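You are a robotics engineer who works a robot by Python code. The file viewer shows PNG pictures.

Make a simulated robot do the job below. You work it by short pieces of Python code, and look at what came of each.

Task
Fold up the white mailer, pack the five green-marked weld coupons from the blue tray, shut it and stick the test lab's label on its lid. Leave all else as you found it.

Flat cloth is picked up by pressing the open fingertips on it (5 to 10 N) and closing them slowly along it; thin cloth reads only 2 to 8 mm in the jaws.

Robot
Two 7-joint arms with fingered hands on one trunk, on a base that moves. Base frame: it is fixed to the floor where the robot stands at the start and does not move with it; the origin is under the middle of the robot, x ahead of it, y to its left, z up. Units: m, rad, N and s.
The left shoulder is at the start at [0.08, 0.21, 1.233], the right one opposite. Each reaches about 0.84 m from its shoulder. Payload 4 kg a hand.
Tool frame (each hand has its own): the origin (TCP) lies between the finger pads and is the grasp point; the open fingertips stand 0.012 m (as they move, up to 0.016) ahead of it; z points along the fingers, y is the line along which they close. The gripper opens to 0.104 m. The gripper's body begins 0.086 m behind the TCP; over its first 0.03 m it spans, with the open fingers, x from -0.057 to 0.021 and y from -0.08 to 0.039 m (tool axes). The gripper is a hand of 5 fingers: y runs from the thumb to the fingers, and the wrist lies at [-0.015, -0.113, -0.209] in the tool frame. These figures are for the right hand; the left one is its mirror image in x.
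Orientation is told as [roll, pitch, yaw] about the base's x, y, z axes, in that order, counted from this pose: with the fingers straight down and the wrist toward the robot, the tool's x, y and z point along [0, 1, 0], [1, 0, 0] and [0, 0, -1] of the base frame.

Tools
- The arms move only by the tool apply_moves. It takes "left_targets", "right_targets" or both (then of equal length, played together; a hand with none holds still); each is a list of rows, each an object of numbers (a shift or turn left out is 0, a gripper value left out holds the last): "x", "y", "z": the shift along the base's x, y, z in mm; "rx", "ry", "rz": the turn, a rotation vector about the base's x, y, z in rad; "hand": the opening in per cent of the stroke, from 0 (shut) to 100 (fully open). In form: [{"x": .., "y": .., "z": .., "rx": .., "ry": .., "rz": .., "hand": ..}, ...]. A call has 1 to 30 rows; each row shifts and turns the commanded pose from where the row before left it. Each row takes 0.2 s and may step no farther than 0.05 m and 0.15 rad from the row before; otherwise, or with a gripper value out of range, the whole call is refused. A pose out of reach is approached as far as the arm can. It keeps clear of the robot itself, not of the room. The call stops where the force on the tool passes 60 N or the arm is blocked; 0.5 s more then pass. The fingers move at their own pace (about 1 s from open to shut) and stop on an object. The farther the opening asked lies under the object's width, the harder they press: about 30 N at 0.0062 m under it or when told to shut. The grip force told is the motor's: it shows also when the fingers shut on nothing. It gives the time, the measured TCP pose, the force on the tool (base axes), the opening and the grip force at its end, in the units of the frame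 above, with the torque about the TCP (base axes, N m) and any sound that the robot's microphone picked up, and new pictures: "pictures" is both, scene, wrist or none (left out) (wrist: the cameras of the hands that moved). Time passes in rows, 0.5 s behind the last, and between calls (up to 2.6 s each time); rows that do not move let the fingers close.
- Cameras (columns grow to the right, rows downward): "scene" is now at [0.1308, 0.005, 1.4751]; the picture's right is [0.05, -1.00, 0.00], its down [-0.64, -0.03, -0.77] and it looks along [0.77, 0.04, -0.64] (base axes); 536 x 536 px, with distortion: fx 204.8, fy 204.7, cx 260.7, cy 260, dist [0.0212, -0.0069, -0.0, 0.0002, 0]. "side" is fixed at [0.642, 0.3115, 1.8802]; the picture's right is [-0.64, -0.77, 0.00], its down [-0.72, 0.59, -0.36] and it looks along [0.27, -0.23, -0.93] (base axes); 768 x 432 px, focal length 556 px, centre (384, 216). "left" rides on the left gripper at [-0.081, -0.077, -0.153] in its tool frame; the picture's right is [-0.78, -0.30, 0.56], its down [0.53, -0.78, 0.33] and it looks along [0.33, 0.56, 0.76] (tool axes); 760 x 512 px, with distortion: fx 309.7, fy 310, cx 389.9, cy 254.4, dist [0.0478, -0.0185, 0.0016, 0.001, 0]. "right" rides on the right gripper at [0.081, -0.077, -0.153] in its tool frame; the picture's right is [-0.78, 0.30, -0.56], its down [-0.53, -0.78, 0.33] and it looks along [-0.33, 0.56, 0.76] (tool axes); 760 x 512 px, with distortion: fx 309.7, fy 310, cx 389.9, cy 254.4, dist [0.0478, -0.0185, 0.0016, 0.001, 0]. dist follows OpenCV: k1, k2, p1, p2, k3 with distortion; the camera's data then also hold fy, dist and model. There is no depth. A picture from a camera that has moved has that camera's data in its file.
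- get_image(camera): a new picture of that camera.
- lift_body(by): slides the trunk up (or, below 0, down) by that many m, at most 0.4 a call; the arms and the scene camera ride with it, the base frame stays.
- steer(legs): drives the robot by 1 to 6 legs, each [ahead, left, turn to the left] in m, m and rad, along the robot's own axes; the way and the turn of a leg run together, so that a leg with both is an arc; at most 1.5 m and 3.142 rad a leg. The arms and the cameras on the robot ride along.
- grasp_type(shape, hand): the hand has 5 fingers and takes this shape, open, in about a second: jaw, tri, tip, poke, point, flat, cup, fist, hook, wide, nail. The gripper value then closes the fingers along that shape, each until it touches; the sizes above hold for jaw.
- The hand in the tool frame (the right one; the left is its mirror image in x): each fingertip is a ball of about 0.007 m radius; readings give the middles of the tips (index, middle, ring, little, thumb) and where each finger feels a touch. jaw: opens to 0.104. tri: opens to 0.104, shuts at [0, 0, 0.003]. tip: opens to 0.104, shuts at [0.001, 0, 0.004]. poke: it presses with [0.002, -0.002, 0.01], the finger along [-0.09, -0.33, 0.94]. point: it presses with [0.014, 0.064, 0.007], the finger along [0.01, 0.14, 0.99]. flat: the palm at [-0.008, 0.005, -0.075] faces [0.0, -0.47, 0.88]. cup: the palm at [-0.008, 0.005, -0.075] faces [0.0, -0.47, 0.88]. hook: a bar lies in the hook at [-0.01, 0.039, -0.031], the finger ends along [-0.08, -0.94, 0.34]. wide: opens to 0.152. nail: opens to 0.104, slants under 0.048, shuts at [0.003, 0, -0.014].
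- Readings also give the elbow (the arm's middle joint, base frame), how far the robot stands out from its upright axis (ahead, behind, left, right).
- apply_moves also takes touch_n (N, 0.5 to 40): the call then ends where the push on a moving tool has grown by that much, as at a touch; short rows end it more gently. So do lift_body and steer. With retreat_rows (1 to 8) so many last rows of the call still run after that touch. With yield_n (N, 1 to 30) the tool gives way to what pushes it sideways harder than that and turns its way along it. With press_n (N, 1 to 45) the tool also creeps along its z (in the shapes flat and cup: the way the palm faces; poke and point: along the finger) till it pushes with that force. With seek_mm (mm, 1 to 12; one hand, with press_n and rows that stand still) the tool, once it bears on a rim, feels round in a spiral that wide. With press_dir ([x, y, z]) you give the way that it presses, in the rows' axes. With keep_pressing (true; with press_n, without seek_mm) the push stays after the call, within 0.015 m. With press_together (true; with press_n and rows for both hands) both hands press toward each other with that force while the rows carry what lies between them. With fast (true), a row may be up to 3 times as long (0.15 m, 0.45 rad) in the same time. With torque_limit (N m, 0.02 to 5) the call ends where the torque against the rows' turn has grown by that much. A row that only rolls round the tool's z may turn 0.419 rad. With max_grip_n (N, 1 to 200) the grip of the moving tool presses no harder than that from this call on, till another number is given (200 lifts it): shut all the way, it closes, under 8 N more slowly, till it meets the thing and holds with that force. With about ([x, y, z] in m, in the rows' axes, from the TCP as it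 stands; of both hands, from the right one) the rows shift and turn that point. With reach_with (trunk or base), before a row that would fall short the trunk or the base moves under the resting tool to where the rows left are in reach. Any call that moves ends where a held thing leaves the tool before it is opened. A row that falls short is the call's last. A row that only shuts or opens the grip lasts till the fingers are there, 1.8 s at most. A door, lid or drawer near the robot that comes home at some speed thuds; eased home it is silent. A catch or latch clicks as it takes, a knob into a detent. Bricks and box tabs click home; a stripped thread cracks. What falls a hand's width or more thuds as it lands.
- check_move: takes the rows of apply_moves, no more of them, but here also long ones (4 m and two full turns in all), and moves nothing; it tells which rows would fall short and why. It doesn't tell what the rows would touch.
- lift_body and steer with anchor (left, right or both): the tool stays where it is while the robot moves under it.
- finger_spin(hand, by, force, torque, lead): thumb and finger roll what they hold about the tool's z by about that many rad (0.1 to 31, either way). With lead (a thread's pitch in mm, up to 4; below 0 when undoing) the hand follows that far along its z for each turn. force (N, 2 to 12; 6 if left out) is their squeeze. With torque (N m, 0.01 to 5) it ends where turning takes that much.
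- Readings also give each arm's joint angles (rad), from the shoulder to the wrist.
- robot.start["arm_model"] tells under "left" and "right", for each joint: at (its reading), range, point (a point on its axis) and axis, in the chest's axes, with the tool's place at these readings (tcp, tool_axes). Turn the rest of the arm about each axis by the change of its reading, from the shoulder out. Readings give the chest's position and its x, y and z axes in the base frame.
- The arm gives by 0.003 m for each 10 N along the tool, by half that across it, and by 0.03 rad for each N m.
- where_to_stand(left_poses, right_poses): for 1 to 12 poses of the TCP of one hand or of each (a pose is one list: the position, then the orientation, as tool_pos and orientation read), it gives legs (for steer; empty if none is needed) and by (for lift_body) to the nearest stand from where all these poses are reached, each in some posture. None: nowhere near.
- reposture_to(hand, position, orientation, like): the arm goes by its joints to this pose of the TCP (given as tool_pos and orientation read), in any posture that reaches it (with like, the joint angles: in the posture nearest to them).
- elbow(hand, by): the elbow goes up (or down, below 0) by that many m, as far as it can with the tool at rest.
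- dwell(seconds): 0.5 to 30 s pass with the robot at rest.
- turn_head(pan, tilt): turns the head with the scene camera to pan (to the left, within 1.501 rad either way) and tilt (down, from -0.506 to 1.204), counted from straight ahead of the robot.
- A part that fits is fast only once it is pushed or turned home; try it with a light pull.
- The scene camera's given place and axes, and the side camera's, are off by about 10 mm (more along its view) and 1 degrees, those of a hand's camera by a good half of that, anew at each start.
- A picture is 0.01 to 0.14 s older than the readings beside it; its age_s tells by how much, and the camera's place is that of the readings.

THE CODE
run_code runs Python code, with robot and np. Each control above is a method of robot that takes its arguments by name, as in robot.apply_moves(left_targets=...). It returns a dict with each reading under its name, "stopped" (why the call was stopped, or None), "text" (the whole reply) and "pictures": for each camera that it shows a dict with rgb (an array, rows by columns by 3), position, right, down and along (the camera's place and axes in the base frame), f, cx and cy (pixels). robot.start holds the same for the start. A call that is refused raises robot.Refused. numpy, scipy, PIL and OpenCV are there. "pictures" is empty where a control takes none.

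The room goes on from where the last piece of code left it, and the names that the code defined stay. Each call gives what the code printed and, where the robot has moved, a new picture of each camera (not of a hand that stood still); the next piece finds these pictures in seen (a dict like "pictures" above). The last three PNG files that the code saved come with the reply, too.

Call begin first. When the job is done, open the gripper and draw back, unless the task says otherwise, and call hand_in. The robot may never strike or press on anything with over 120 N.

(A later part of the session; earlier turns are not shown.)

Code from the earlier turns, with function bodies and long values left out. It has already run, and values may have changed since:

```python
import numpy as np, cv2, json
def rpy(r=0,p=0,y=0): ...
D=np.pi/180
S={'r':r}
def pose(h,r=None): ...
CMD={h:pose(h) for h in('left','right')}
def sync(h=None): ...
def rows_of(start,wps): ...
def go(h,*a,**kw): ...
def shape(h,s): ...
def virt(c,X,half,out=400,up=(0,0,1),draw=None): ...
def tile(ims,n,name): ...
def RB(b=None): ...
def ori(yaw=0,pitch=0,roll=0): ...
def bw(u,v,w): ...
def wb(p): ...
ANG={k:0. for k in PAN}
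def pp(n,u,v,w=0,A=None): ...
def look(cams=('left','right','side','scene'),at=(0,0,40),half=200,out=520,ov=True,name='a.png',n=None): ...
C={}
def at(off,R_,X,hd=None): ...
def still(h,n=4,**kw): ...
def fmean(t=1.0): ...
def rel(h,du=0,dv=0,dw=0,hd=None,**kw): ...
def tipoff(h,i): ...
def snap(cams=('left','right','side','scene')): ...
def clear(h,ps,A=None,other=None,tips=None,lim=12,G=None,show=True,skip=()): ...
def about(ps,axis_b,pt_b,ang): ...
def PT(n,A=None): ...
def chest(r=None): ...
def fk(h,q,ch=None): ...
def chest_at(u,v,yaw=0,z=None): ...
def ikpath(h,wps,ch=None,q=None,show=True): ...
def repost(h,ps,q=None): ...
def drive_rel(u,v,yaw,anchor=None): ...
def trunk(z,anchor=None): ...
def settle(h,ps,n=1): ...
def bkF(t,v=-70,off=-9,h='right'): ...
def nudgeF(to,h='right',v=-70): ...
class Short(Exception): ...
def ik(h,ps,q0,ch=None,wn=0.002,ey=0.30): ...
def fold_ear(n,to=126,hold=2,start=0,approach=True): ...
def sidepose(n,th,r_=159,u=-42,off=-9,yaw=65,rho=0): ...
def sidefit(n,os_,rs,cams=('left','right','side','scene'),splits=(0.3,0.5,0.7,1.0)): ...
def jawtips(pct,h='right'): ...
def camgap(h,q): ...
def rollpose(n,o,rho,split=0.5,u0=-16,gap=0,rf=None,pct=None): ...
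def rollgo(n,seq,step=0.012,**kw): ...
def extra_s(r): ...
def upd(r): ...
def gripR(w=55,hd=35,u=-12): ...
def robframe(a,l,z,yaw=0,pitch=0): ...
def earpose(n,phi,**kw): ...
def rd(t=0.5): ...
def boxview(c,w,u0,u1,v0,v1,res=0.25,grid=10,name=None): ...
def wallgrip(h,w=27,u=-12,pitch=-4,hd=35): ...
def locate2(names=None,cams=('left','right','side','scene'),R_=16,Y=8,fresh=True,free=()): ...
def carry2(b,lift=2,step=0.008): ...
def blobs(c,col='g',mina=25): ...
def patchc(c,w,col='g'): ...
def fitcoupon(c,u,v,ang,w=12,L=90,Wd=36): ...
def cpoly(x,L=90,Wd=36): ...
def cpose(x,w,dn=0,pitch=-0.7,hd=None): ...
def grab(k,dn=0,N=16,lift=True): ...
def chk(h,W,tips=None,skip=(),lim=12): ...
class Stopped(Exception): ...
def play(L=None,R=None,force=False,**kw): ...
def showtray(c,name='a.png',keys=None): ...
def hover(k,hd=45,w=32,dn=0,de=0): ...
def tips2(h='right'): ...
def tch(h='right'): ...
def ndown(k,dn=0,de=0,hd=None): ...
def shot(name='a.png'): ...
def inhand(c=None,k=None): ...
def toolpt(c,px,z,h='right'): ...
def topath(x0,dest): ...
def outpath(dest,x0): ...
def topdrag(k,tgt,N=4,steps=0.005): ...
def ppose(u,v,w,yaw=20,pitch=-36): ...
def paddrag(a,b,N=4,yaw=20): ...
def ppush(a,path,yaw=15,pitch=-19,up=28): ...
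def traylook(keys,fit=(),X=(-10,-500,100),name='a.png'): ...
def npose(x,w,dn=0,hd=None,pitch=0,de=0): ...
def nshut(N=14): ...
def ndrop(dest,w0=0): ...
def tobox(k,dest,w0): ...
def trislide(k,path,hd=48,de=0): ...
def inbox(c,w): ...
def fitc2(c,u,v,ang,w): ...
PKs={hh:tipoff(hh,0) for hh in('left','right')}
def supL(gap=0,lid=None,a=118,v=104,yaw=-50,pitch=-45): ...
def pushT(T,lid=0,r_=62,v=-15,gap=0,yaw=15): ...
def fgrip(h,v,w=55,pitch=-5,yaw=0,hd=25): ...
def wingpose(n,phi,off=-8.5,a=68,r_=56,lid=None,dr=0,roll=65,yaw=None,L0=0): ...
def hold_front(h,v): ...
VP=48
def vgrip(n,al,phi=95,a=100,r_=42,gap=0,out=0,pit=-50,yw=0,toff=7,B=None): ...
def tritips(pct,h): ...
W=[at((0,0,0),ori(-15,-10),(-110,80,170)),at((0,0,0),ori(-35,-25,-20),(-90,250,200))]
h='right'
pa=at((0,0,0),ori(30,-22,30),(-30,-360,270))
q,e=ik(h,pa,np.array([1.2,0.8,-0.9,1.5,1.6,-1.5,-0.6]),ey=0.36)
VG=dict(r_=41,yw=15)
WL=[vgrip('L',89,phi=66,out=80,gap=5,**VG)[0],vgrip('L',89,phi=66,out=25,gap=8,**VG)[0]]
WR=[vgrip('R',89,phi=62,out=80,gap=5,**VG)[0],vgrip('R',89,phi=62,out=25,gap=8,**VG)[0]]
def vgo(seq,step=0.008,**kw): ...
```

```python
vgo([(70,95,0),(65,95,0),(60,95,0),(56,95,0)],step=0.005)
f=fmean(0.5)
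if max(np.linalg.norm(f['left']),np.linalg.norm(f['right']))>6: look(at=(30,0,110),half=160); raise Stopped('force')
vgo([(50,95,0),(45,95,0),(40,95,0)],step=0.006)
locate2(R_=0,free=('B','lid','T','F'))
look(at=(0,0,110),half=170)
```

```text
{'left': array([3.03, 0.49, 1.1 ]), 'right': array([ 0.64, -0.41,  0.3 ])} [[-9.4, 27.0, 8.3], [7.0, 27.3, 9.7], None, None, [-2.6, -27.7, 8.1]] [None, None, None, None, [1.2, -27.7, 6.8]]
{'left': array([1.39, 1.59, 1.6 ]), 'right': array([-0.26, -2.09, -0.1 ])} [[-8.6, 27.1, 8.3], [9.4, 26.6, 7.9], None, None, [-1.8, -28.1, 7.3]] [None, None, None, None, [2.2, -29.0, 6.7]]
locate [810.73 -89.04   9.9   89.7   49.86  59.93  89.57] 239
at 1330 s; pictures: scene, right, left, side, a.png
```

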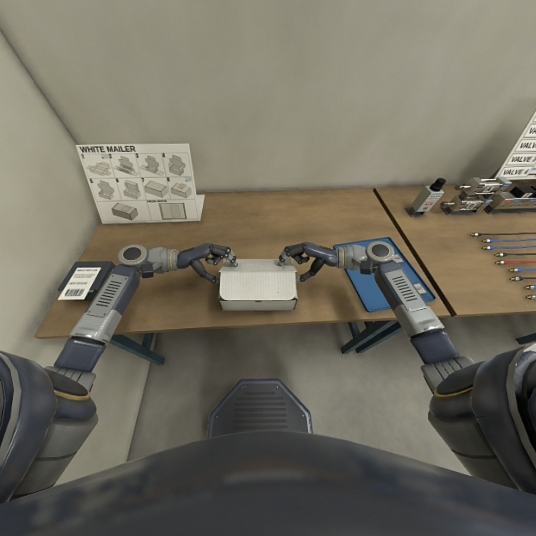

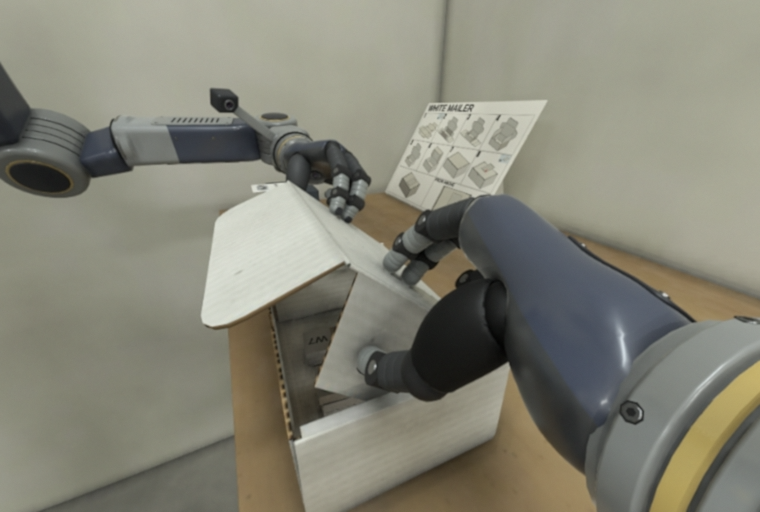

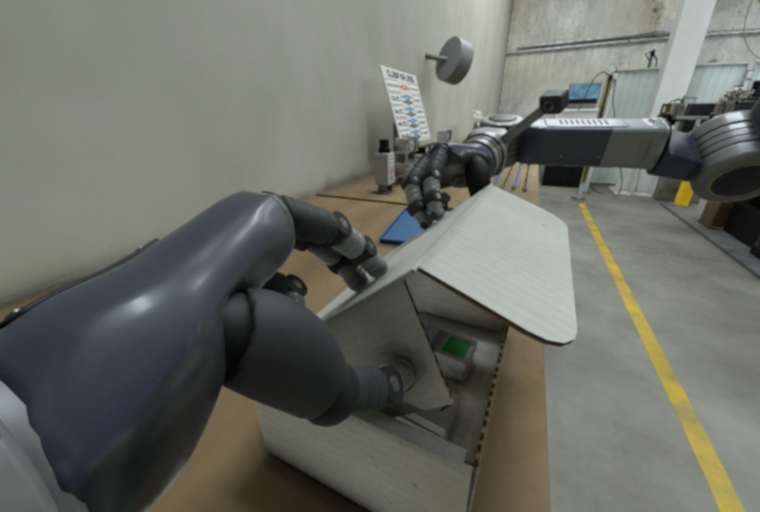

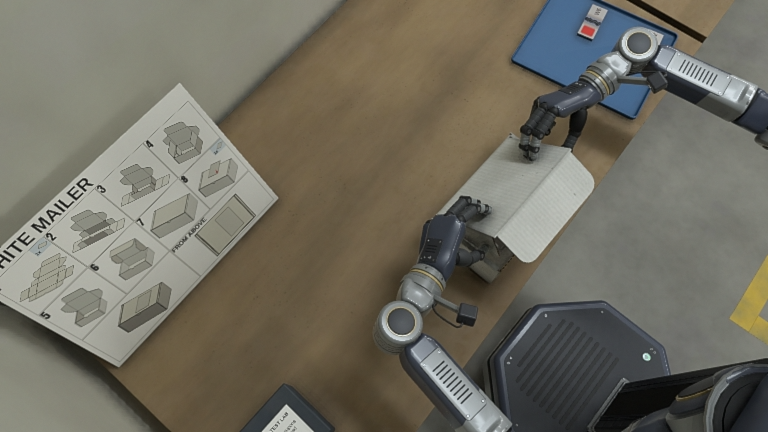

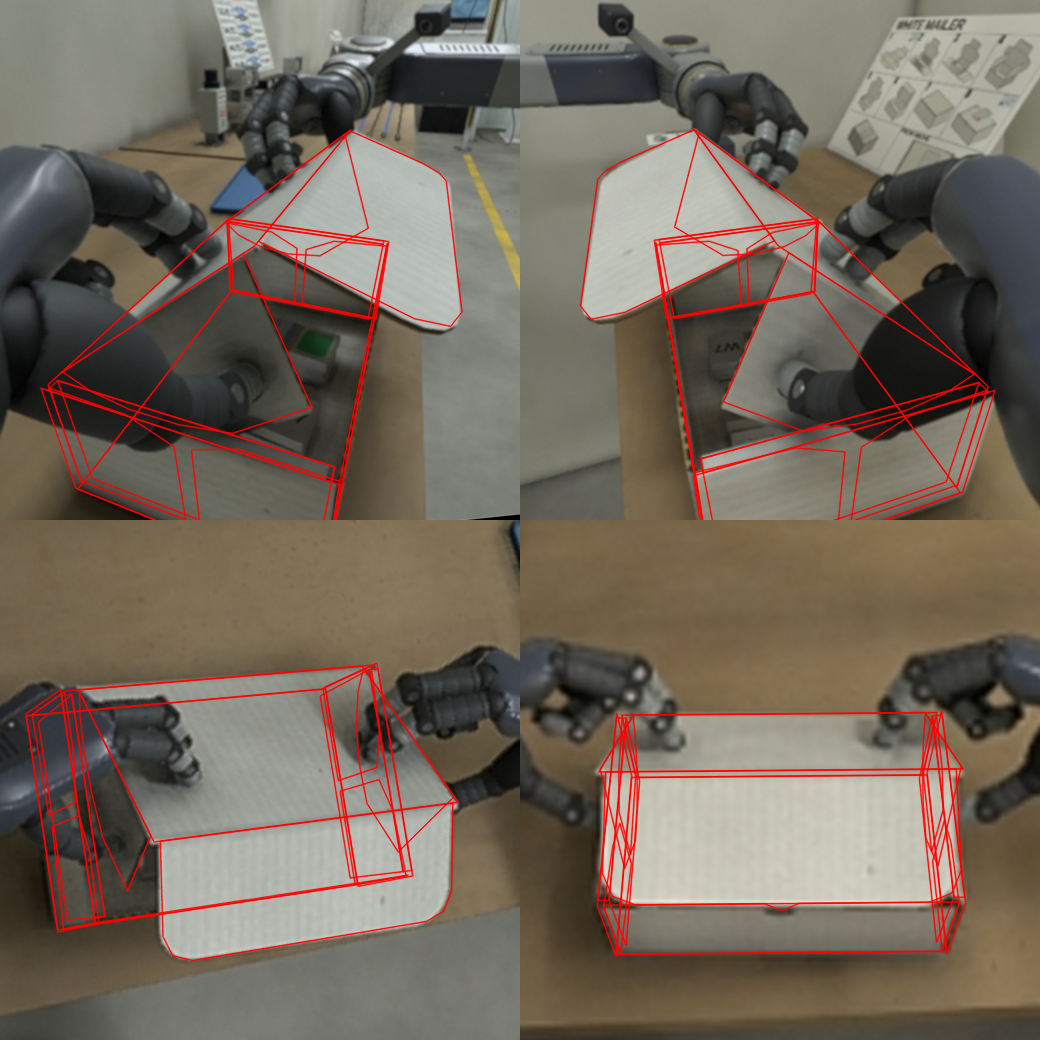

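```python
TP=50
def tgrip(al,T,r_=52,v=-45,gap=0,out=0,yaw=35,toff=7):
    B=ANG['B']; A={'B':B,'lid':180-al-B,'T':T}; AA={**ANG,**A}
    Rm,t=PT('lid',AA); Rl=Rm@np.diag([-1,1,-1.])
    Pt=pp('T',301.5+r_,v,-toff-out,A); depth=((Pt-t)@Rm)[2]; y=7.5+0.505*TP
    pit=-np.arcsin(min((depth+7.3+gap)/(2*y),0.97))
    return at((0,-y,3),RB()@Rl@rpy(0,pit,yaw*D),Pt,TP),A
for ub in (-451,-510):
  ch=chest_at(ub,0,0); q=np.array([0.9,0.5,-0.9,1.9,0.9,-1.3,-0.3]); print(ub)
  for al,T in ((37,60),(37,85),(37,106),(25,106)):
    ps,A=tgrip(al,T); q,e=ik('right',ps,q,ch,ey=0.34); Rm,t=PT('lid',{**ANG,**A})
    print(al,T,np.round(wb(ps[0])),np.round(q,2),round(e,4),camgap('right',q),'wrist',np.round(wb(ps[0]+ps[1]@[-0.015,-0.113,-0.209])),[np.round((wb(ps[0]+ps[1]@p)-t)@Rm-[156.5,0,0]).tolist() for p in tritips(TP,'right')[[0,1]]],end=' '); clear('right',ps,A,tips=tritips(TP,'right'),lim=12,other=pose('left'))
W=[vgrip('R',40,out=50,gap=15,**VG)[0],tgrip(37,60,out=30,gap=15,v=-150)[0],tgrip(37,60,out=12,gap=15)[0],tgrip(37,85)[0],tgrip(37,106)[0],tgrip(25,106)[0]]
print(robot.check_move(right_targets=rows_of(CMD['right'],[w[:2] for w in W]))['text'][:700])
```

```text
-451
37 60 [-63. -34. 167.] [-1.65 -0.21  1.39  2.24  0.56 -1.25  0.13] 0.0011 117 wrist [-174. -179.  320.] [[146.0, -13.0, -7.0], [136.0, -27.0, -6.0]] R clear: idxT-lid:-3 midT-lid:-3 thbT-T:-3 idxT-T:-2 midT-T:3 idx-lid:11 idx-T:11 mid-lid:12
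37 85 [-55. -38. 154.] [-1.11 -0.45  0.72  2.21  0.5  -0.64  0.18] 0.0 117 wrist [-207. -187.  260.] [[137.0, -21.0, -7.0], [127.0, -35.0, -7.0]] R clear: idxT-lid:-3 midT-lid:-3 thbT-T:-3 idxT-T:3 ring-lid:7 idx-lid:8 ring-T:8 lit-lid:9 idx-T:9 lit-T:9 mid-lid:11 midT-T:12 thb-T:12
37 106 [-40. -39. 142.] [-1.15 -0.44  0.75  2.14  0.52 -0.57  0.15] 0.0 117 wrist [-196. -187.  244.] [[119.0, -21.0, -7.0], [109.0, -36.0, -7.0]] R clear: ring-lid:-5 lit-lid:-4 idxT-lid:-3 midT-lid:-3 ring-T:-3 lit-T:-3 thbT-T:-3 litT-T:2 litT-lid:3 lit-wR:3 ringT-T:4 ringT-lid:5 idx-lid:7 litT-wR:8 mid-lid:11 thb-T:11
25 106 [-50. -39. 117.] [-0.91 -0.54  0.45  2.03  0.85 -0.15 -0.39] 0.0 117 wrist [-224. -187.  184.] [[119.0, -21.0, -7.0], [109.0, -36.0, -7.0]] R clear: ring-lid:-5 lit-lid:-4 idxT-lid:-3 midT-lid:-3 ring-T:-3 lit-T:-3 thbT-T:-3 litT-T:2 thbT-F:3 litT-lid:3 lit-wR:3 ringT-T:4 ringT-lid:5 idx-lid:7 litT-wR:8 thb-F:11 mid-lid:11 thb-T:11
-510
37 60 [-63. -34. 167.] [ 0.98  0.49 -1.34  2.04  0.68 -1.12  0.3 ] 0.0 117 wrist [-174. -179.  320.] [[146.0, -13.0, -7.0], [136.0, -27.0, -6.0]] R clear: idxT-lid:-3 midT-lid:-3 thbT-T:-3 idxT-T:-2 midT-T:3 idx-lid:11 idx-T:11 mid-lid:12
37 85 [-55. -38. 154.] [-1.62 -0.4   1.25  2.04  0.58 -0.68  0.19] 0.0001 117 wrist [-207. -187.  260.] [[137.0, -21.0, -7.0], [127.0, -35.0, -7.0]] R clear: idxT-lid:-3 midT-lid:-3 thbT-T:-3 idxT-T:3 ring-lid:7 idx-lid:8 ring-T:8 lit-lid:9 idx-T:9 lit-T:9 mid-lid:11 midT-T:12 thb-T:12
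37 106 [-40. -39. 142.] [-1.62 -0.37  1.27  1.97  0.62 -0.62  0.11] 0.0001 117 wrist [-196. -187.  244.] [[119.0, -21.0, -7.0], [109.0, -36.0, -7.0]] R clear: ring-lid:-5 lit-lid:-4 idxT-lid:-3 midT-lid:-3 ring-T:-3 lit-T:-3 thbT-T:-3 litT-T:2 litT-lid:3 lit-wR:3 ringT-T:4 ringT-lid:5 idx-lid:7 litT-wR:8 mid-lid:11 thb-T:11
25 106 [-50. -39. 117.] [-1.29 -0.42  0.85  1.89  0.82 -0.22 -0.26] 0.0 117 wrist [-224. -187.  184.] [[119.0, -21.0, -7.0], [109.0, -36.0, -7.0]] R clear: ring-lid:-5 lit-lid:-4 idxT-lid:-3 midT-lid:-3 ring-T:-3 lit-T:-3 thbT-T:-3 litT-T:2 thbT-F:3 litT-lid:3 lit-wR:3 ringT-T:4 ringT-lid:5 idx-lid:7 litT-wR:8 thb-F:11 mid-lid:11 thb-T:11
every row is in reach
right fingertips at the last pose, as now bent (base frame): [[0.787, -0.115, 0.991], [0.797, -0.128, 0.986], [0.759, -0.188, 0.998], [0.763, -0.201, 0.999], [0.749, -0.145, 0.946]]
at 1330 s; pictures: scene, side
```

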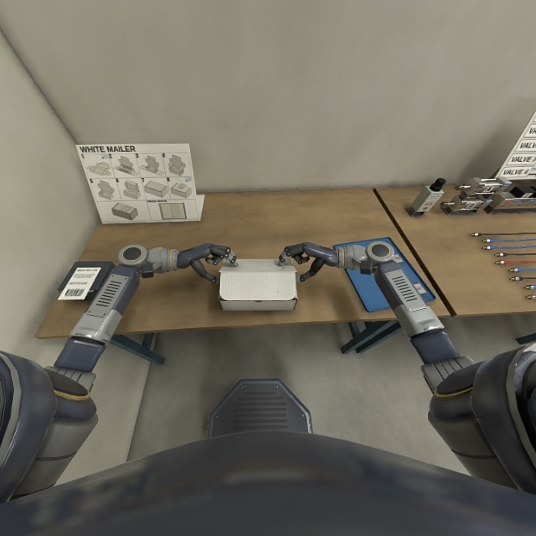

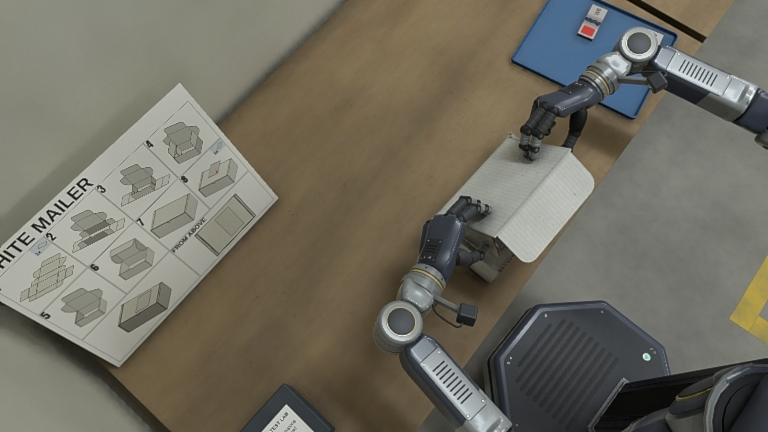

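```python
vgo([(37,95,0)],step=0.006)
h='right'
go(h,[vgrip('R',37,out=25,gap=10,**VG)[0][:2],vgrip('R',37,out=110,gap=25,**VG)[0][:2]],quiet=True)
print(fmean(0.5),tch('left'))
shape(h,'poke'); sync(h); still(h,2,quiet=True); PKs[h]=tipoff(h,0)
ANG.update(wR=88); locate2(R_=0,free=('B','lid','T','F'))
def fpush(al,T,r_=52,v=-20,out=0,yaw=45,pitch=-45,off=7.5):
    B=ANG['B']; A={'B':B,'lid':180-al-B,'T':T}
    return at(PKs['right'],ori(yaw,pitch),pp('T',301.5+r_,v,-off-out,A)),A
q=np.array(S['r']['right_joint angles'])
for al,T in ((37,60),(37,85),(37,106),(25,106)):
    ps,A=fpush(al,T); q,e=ik('right',ps,q,ey=0.34); print(al,T,np.round(wb(ps[0])),np.round(q,2),round(e,4),camgap('right',q),end=' '); clear('right',ps,A,lim=15,other=pose('left'))
W=[fpush(37,60,out=40,v=-170)[0],fpush(37,60,out=25)[0]]; chk(h,W)
print(robot.check_move(right_targets=rows_of(CMD['right'],[w[:2] for w in W+[fpush(37,85)[0],fpush(37,106)[0],fpush(25,106)[0]]]))['text'][:300])
look(at=(0,0,110),half=170)
```

```text
{'left': array([0.4 , 2.27, 2.3 ]), 'right': array([-0.09, -1.1 ,  0.  ])} [[-9.4, 27.7, 8.0], None, None, None, [-1.1, -29.1, 8.0]] [None, None, None, None, [2.0, -28.3, 7.9]]
{'left': array([-0.27,  1.37,  1.8 ]), 'right': array([-0.15, -0.28,  1.6 ])} [[-9.1, 26.9, 8.6], [8.6, 28.2, 7.2], None, None, [-2.0, -28.2, 8.6]]
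locate [809.69 -87.31   9.97  89.91  52.28  61.14  89.5 ] 238
37 60 [-91. -22. 159.] [-0.8  -0.59  0.37  2.21  1.13 -0.36 -0.94] 0.0 117 R clear: idxT-T:-2 idx-T:11
37 85 [-81. -22. 139.] [-0.84 -0.57  0.4   2.13  1.27 -0.34 -1.07] 0.0 117 R clear: idxT-T:-2 idx-T:10
37 106 [-66. -22. 126.] [-0.9  -0.53  0.46  2.06  1.33 -0.33 -1.13] 0.0 117 R clear: idxT-T:-2 ring-T:2 ring-lid:3 lit-T:4 lit-lid:5 idx-T:6 mid-T:9 mid-lid:10
25 106 [-72. -22.  96.] [-0.86 -0.54  0.4   1.97  1.63 -0.3  -1.47] 0.0 117 R clear: ring-lid:-8 ring-T:-8 lit-T:-6 lit-lid:-5 idxT-T:-2 mid-T:-2 mid-lid:-1 idxT-F:3 idx-T:3 litT-T:12 palm-lid:15 palm-T:15
q end [-0.54 -0.57  0.22  2.3   1.07 -0.52 -0.95]
every row is in reach
right fingertips at the last pose, as now bent (base frame): [[0.743, -0.118, 0.947], [0.731, -0.155, 0.981], [0.739, -0.171, 0.984], [0.745, -0.183, 0.988], [0.721, -0.143, 0.977]]
at 1336 s; pictures: scene, right, left, side, a.png
```

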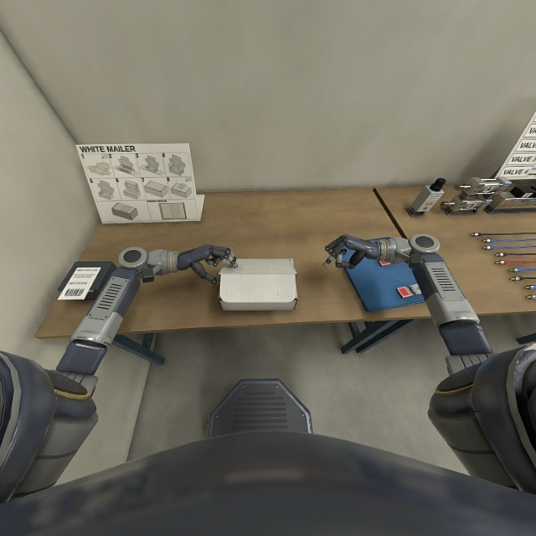

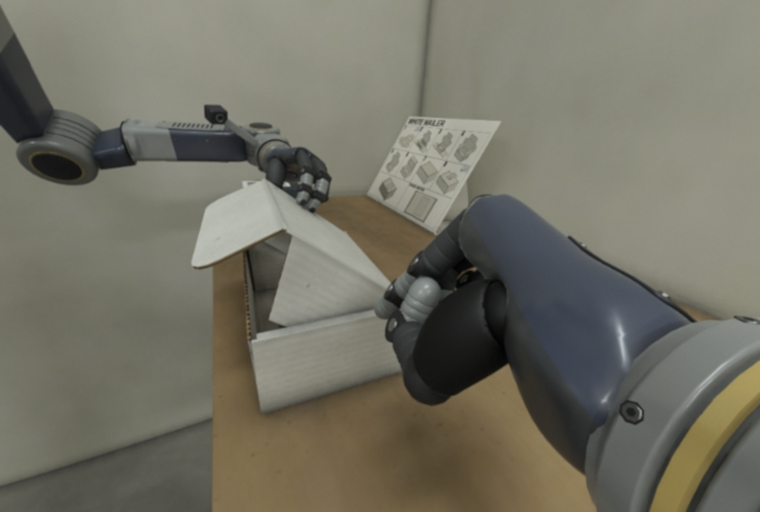

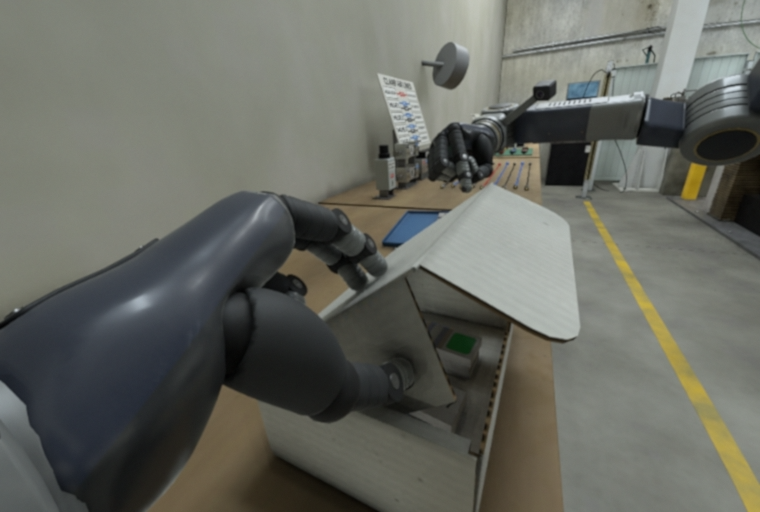

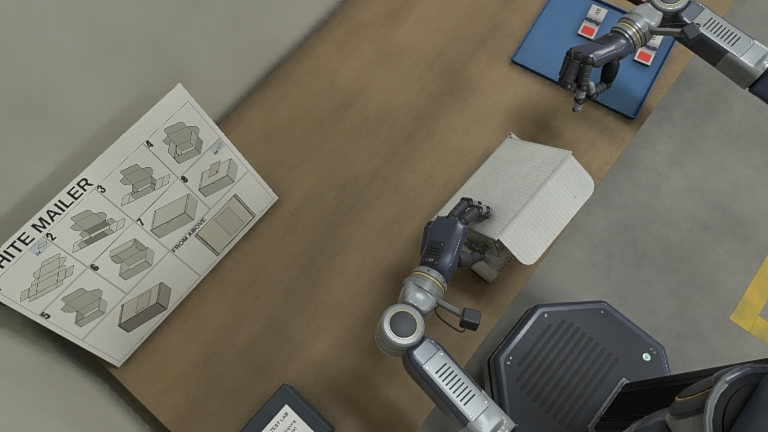

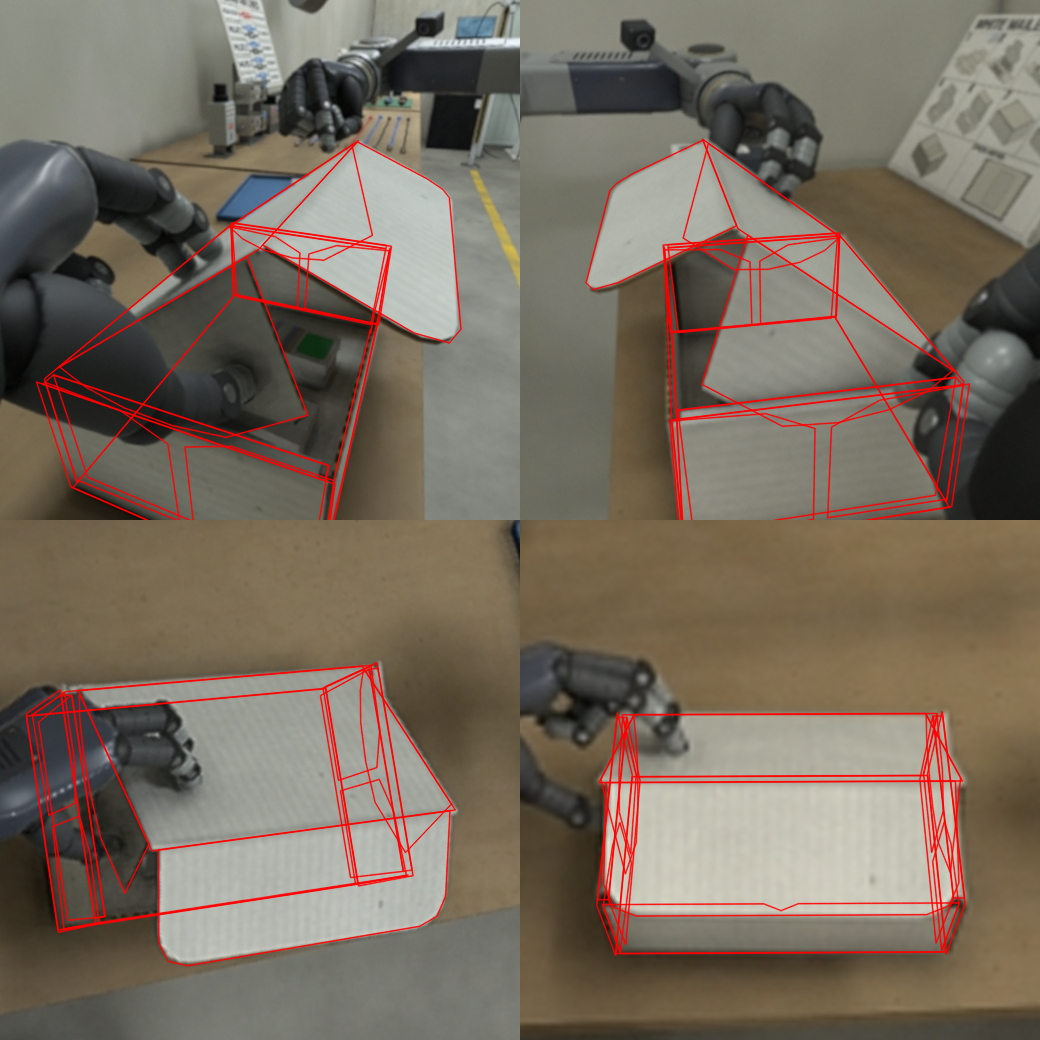

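```python
for yaw,pitch,v in ((25,-50,-35),(15,-45,-35),(25,-60,-35),(35,-65,-35)):
    print(yaw,pitch,v)
    for al,T in ((37,106),(26,106)):
        ps,A=fpush(al,T,v=v,yaw=yaw,pitch=pitch); clear('right',ps,A,lim=15,other=pose('left'))
    for ub in(-451,-520):
        q,e=ik('right',ps,np.array([-0.86,-0.54,0.4,1.97,1.63,-0.3,-1.47]),chest_at(ub,0,0),ey=0.34); print('  ',ub,np.round(q,2),round(e,4),np.round(wb(ps[0]+ps[1]@[-0.015,-0.113,-0.209])))
    kw=dict(v=v,yaw=yaw,pitch=pitch); W=[fpush(37,60,out=40,v=-170,yaw=40)[0],fpush(37,60,out=25,**kw)[0],fpush(37,85,**kw)[0],fpush(37,106,**kw)[0],fpush(26,106,**kw)[0]]
    print(robot.check_move(right_targets=rows_of(CMD['right'],[w[:2] for w in W]))['text'][:300].split('\n')[0])
```

```text
25 -50 -35
R clear: idxT-T:-2 idx-T:8 ring-T:15
R clear: idxT-T:-2 ring-T:5 idxT-F:6 ring-lid:6 idx-T:6 mid-T:6 mid-lid:7 lit-T:12 lit-lid:13
   -451 [-0.22 -0.61 -0.15  1.97  2.62 -0.17 -2.72] 0.0003 [-277. -149.  146.]
   -520 [-1.08 -0.43  0.46  1.85  1.52  0.21 -1.31] 0.0 [-277. -149.  146.]
right hand would fall short: row 2, 3, 4 (row 2: the arm would meet the robot's body; short by 0.031 m and 0.07 rad; another posture of the arm reaches the last pose; with reach_with the robot looks for a place from which the rows are in reach)
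15 -45 -35
R clear: idxT-T:-2 idx-T:7 mid-T:14 mid-lid:15
R clear: idxT-T:-2 mid-T:4 mid-lid:5 idx-T:5 idxT-F:6 ring-T:6 ring-lid:8
   -451 [-0.82 -0.53 -0.03  2.01  1.67  0.58 -1.61] 0.0 [-289. -110.  167.]
   -520 [-1.23 -0.39  0.45  1.9   1.97  0.56 -1.76] 0.0 [-289. -110.  167.]
right hand would fall short: row 2, 3, 4, 5 (row 2: the arm would meet the robot's body; short by 0.054 m and 0.175 rad; another posture of the arm reaches the last pose; with reach_with the robot looks for a place from which the rows are in reach)
25 -60 -35
R clear: idxT-T:-2 idx-T:9
R clear: idxT-T:-2 idxT-F:6 idx-T:7 ring-T:12 ring-lid:14 mid-T:14
   -451 [-0.03 -0.62 -0.21  1.82  2.62 -0.5  -2.77] 0.0004 [-282. -151.  105.]
   -520 [-0.13 -0.37 -0.13  1.72  2.63 -0.38 -2.69] 0.0003 [-282. -151.  105.]
right hand would fall short: row 2 (row 2: the arm would meet the robot's body; short by 0.02 m and 0.052 rad; another posture of the arm reaches the last pose; with reach_with the robot looks for a place from which the rows are in reach)
35 -65 -35
R clear: idxT-T:-2 idx-T:9
R clear: idxT-T:-2 idxT-F:6 idx-T:7 ring-T:9 ring-lid:12 lit-T:12 mid-T:14 lit-lid:15
   -451 [-0.34 -0.53  0.06  1.73  2.63 -0.67 -2.63] 0.0002 [-258. -186.   84.]
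   -520 [-0.6  -0.33  0.3   1.61  2.63 -0.58 -2.54] 0.0002 [-258. -186.   84.]
every row is in reach
at 1336 s; pictures: scene, side
```

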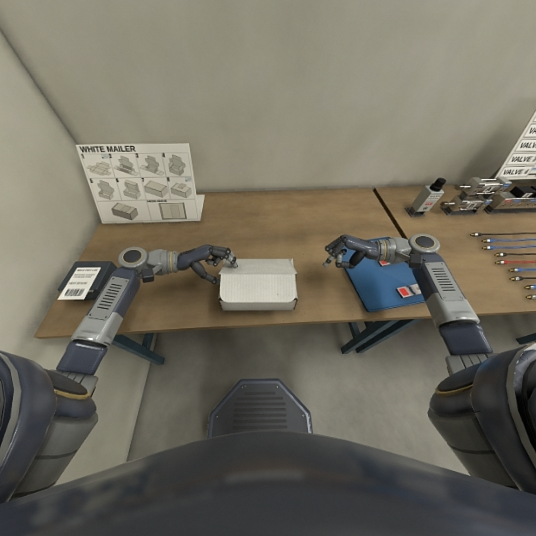

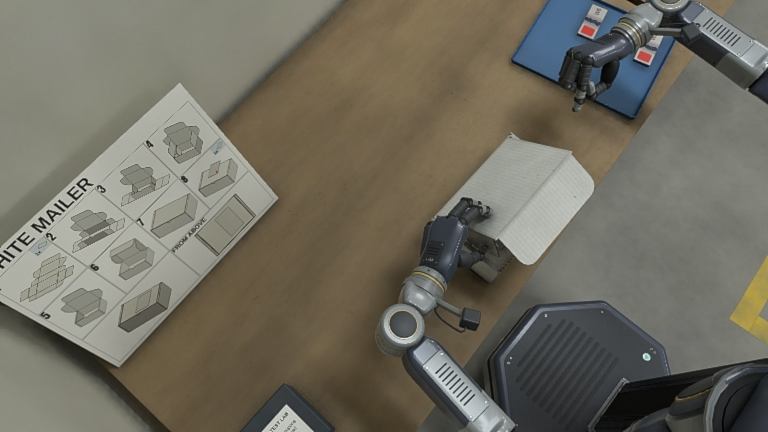

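```python
def fp(al,T,**kw):
    k=dict(v=-30,yaw=np.interp(T,[60,100],[45,36]),pitch=np.interp(T,[60,100],[-50,-63])); k.update(kw); return fpush(al,T,**k)[0]
AL=180-ANG['B']-ANG['lid']; print(AL)
W=[fp(AL,60,out=40,v=-170),fp(AL,60,out=25)]
print(robot.check_move(right_targets=rows_of(CMD['right'],[w[:2] for w in W+[fp(AL,85),fp(AL,106),fp(26,106)]]))['text'][:300].split('\n')[0])
go(h,W,quiet=True); settle(h,fp(AL,60,out=12)); print(S['r']['right_joint angles'],np.round(wb(S['r']['right_elbow'])))
go(h,[fp(AL,T) for T in (60,68,76,84,92,99,104)],step=0.007,astep=0.04,quiet=True)
print(fmean(0.6),tch('left'),tch('right'),S['r']['right_joint angles'])
ANG['T']=103; locate2(R_=0,free=('B','lid','T','F'))
print('tip',np.round(pp('T',378,0,-2),1),'wall',np.round(pp('F',-156.5,40,0),1))
look(at=(-50,0,100),half=130)
```

```text
37.8170840931399
every row is in reach
[1.288, -0.892, -0.572, 2.203, 1.072, -1.618, -1.728] [-445.   17.  248.]
{'left': array([-0.31,  0.56, -0.1 ]), 'right': array([-3.8 , -0.25,  2.7 ])} [None, None, None, None, [-1.9, -28.0, 7.8]] [[-2.5, 2.5, 10.2], None, None, None, None] [1.358, -0.895, -0.464, 1.878, 1.354, -1.583, -2.075]
locate [811.   -89.54   9.16  91.4   51.42 104.36  91.22] 204
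tip [-74.5   0.   99.9] wall [-72.7  40.   82. ]
at 1345 s; pictures: scene, right, side, a.png
```

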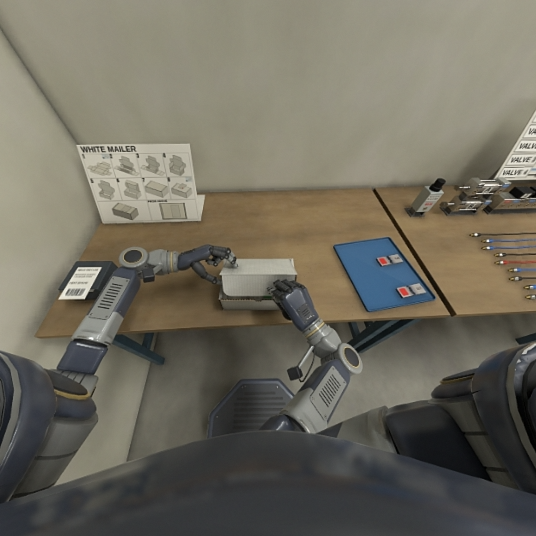

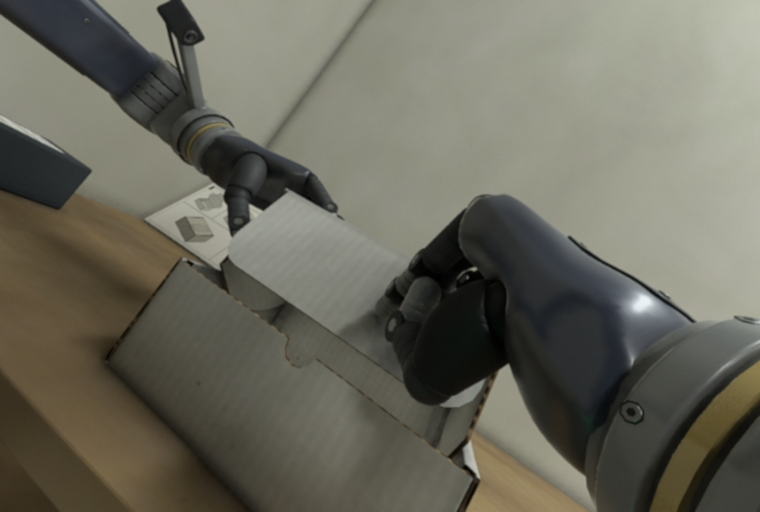

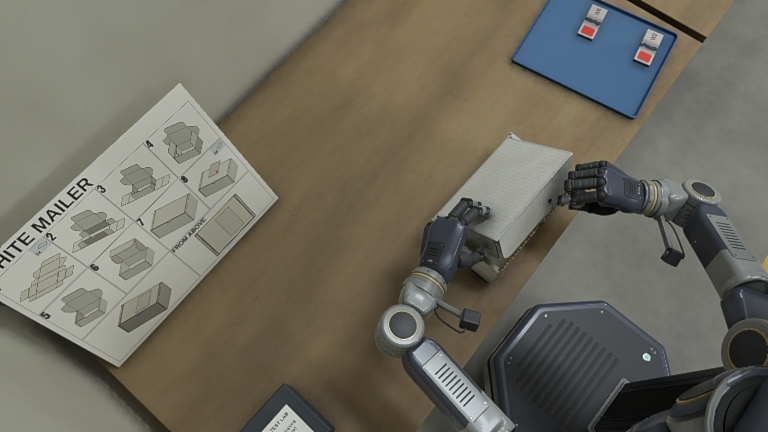

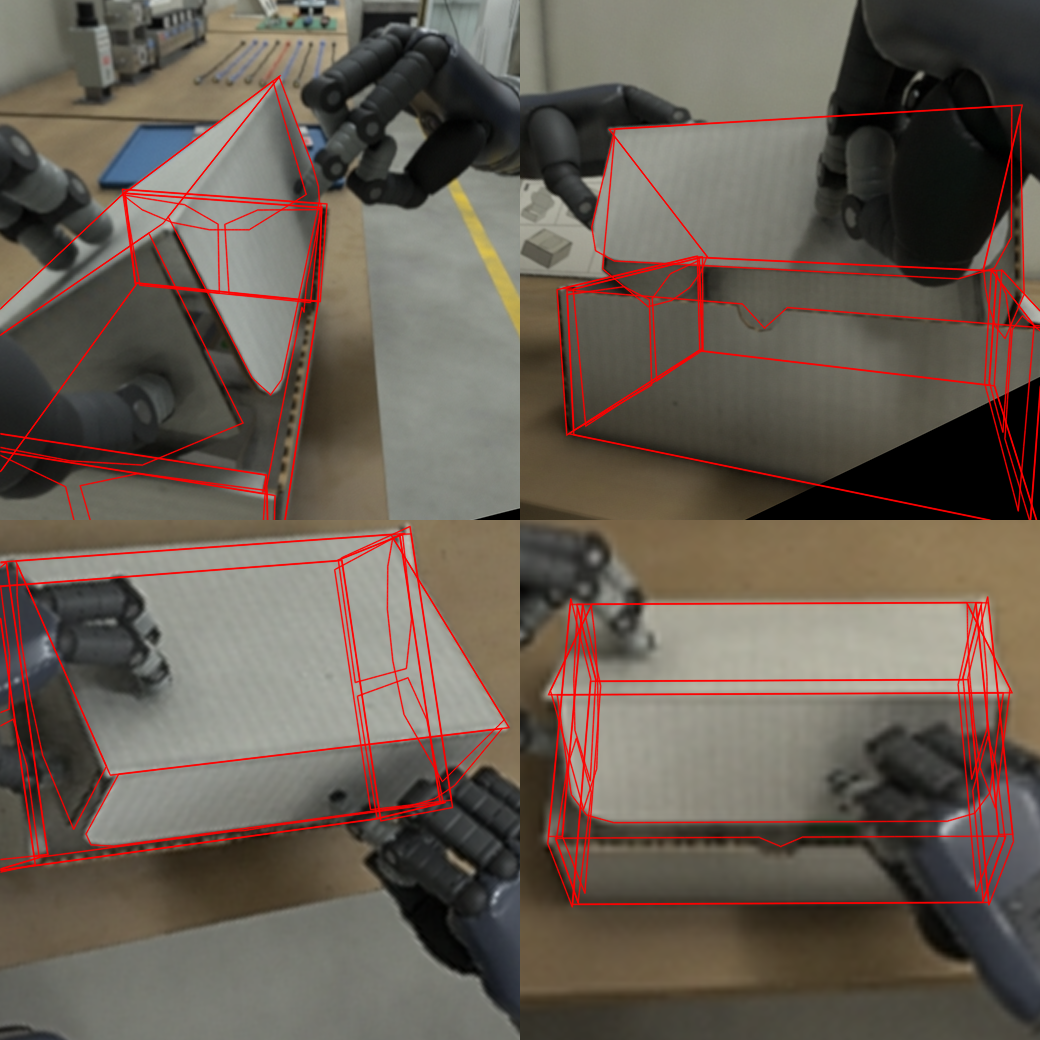

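```python
def lower2(da,du=0,right=True,step=0.004):
    HP=(74.5,0,82); n_=max(int(abs(da)/2),1); WL=[];WR=[]
    tp=CMD['right'][0]+CMD['right'][1]@(PKs['right']/1000)
    for t in np.linspace(0,1,n_+1)[1:]:
        WL.append(about(CMD['left'],(0,-1,0),HP,da*t))
        p=about((tp,np.eye(3)),(0,-1,0),HP,da*t)[0]+RB()@[du*t/1000,0,0]; WR.append((CMD['right'][0]+p-tp,CMD['right'][1]))
    play(L=WL,R=WR if right else None,step=step,astep=0.03,quiet=True); print(fmean(0.6),tch('left'),tch('right'))
    ANG['lid']+=da
def tipzoom(name='a.png'):
    snap(); tile([virt(C[c],bw(*p),hf/1000,520)['rgb'] for c,p,hf in (('left',(-74,60,85),45),('side',(-74,60,85),70),('right',(-74,50,85),60),('scene',(-74,0,85),120))],2,name)
print(np.round(wb(C['left']['position'])),np.round(wb(C['side']['position'])))
lower2(4,du=1); tipzoom()
```

```text
[-91. 223. 229.] [ -99.  427. 1023.]
{'left': array([-0.5 ,  0.69,  0.4 ]), 'right': array([-2.24,  1.17,  1.5 ])} [None, None, None, None, [-1.7, -28.5, 6.7]] [[-2.7, 2.4, 10.0], None, None, None, None]
at 1348 s; pictures: scene, right, left, side, a.png
```

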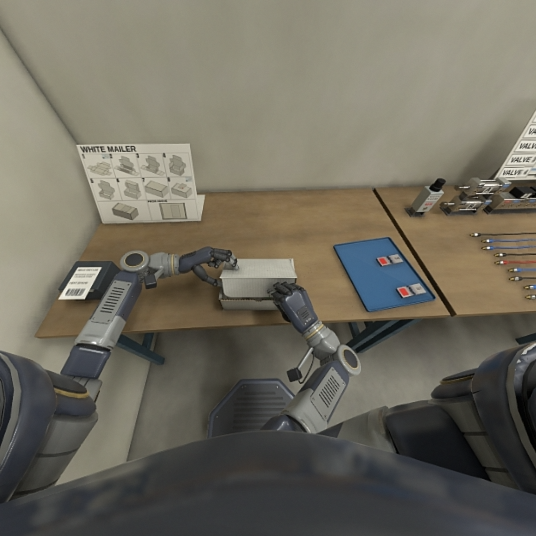

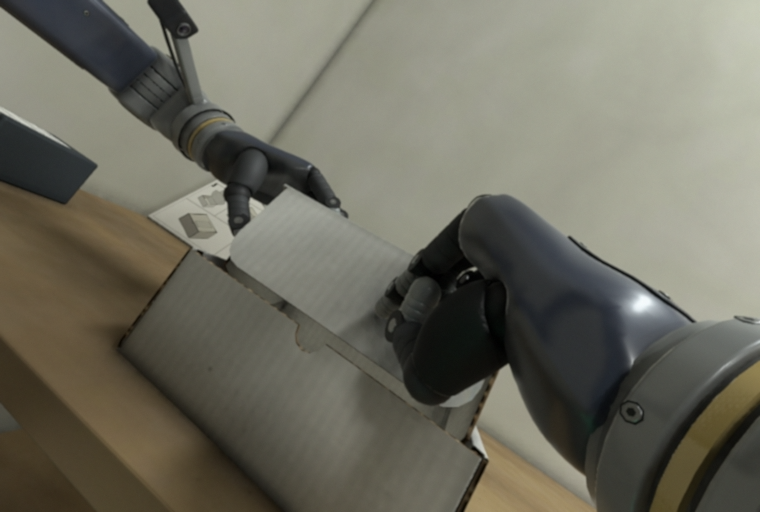

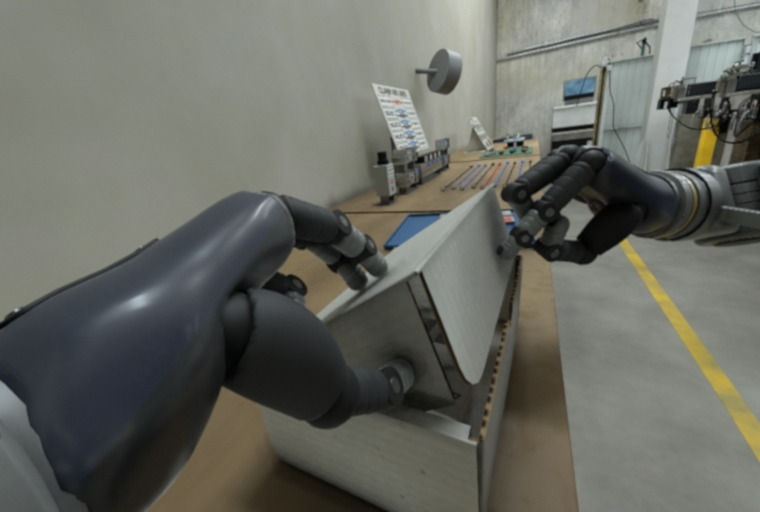

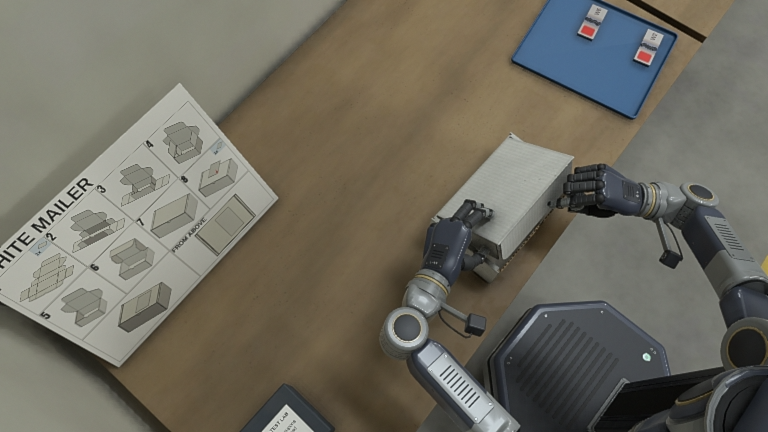

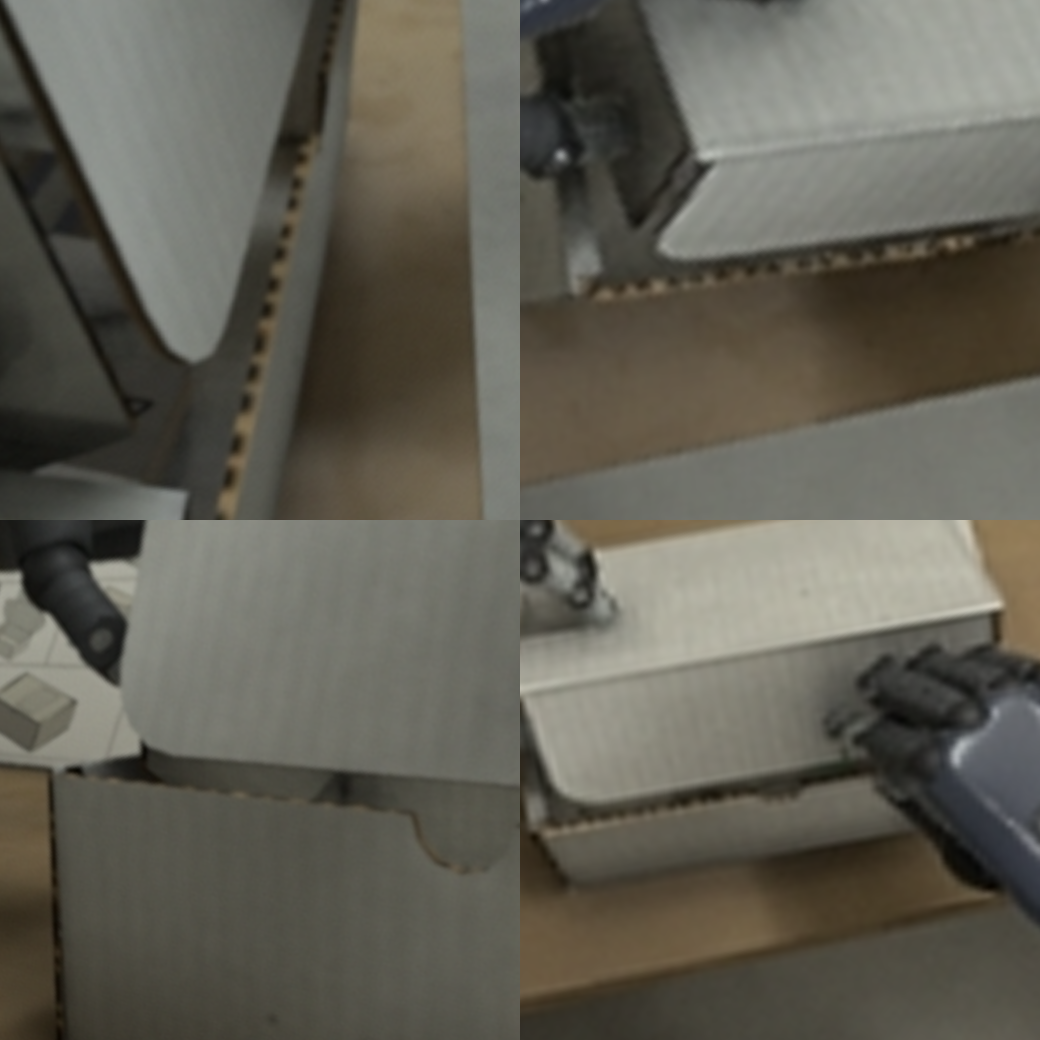

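```python
lower2(5.5); tipzoom()
```

```text
{'left': array([-0.41, -0.04, -0.1 ]), 'right': array([-2.18, -0.36,  1.3 ])} [None, None, None, None, [-0.4, -29.5, 7.5]] [[-3.1, 1.9, 8.9], None, None, None, None]
at 1350 s; pictures: scene, right, left, side, a.png
```

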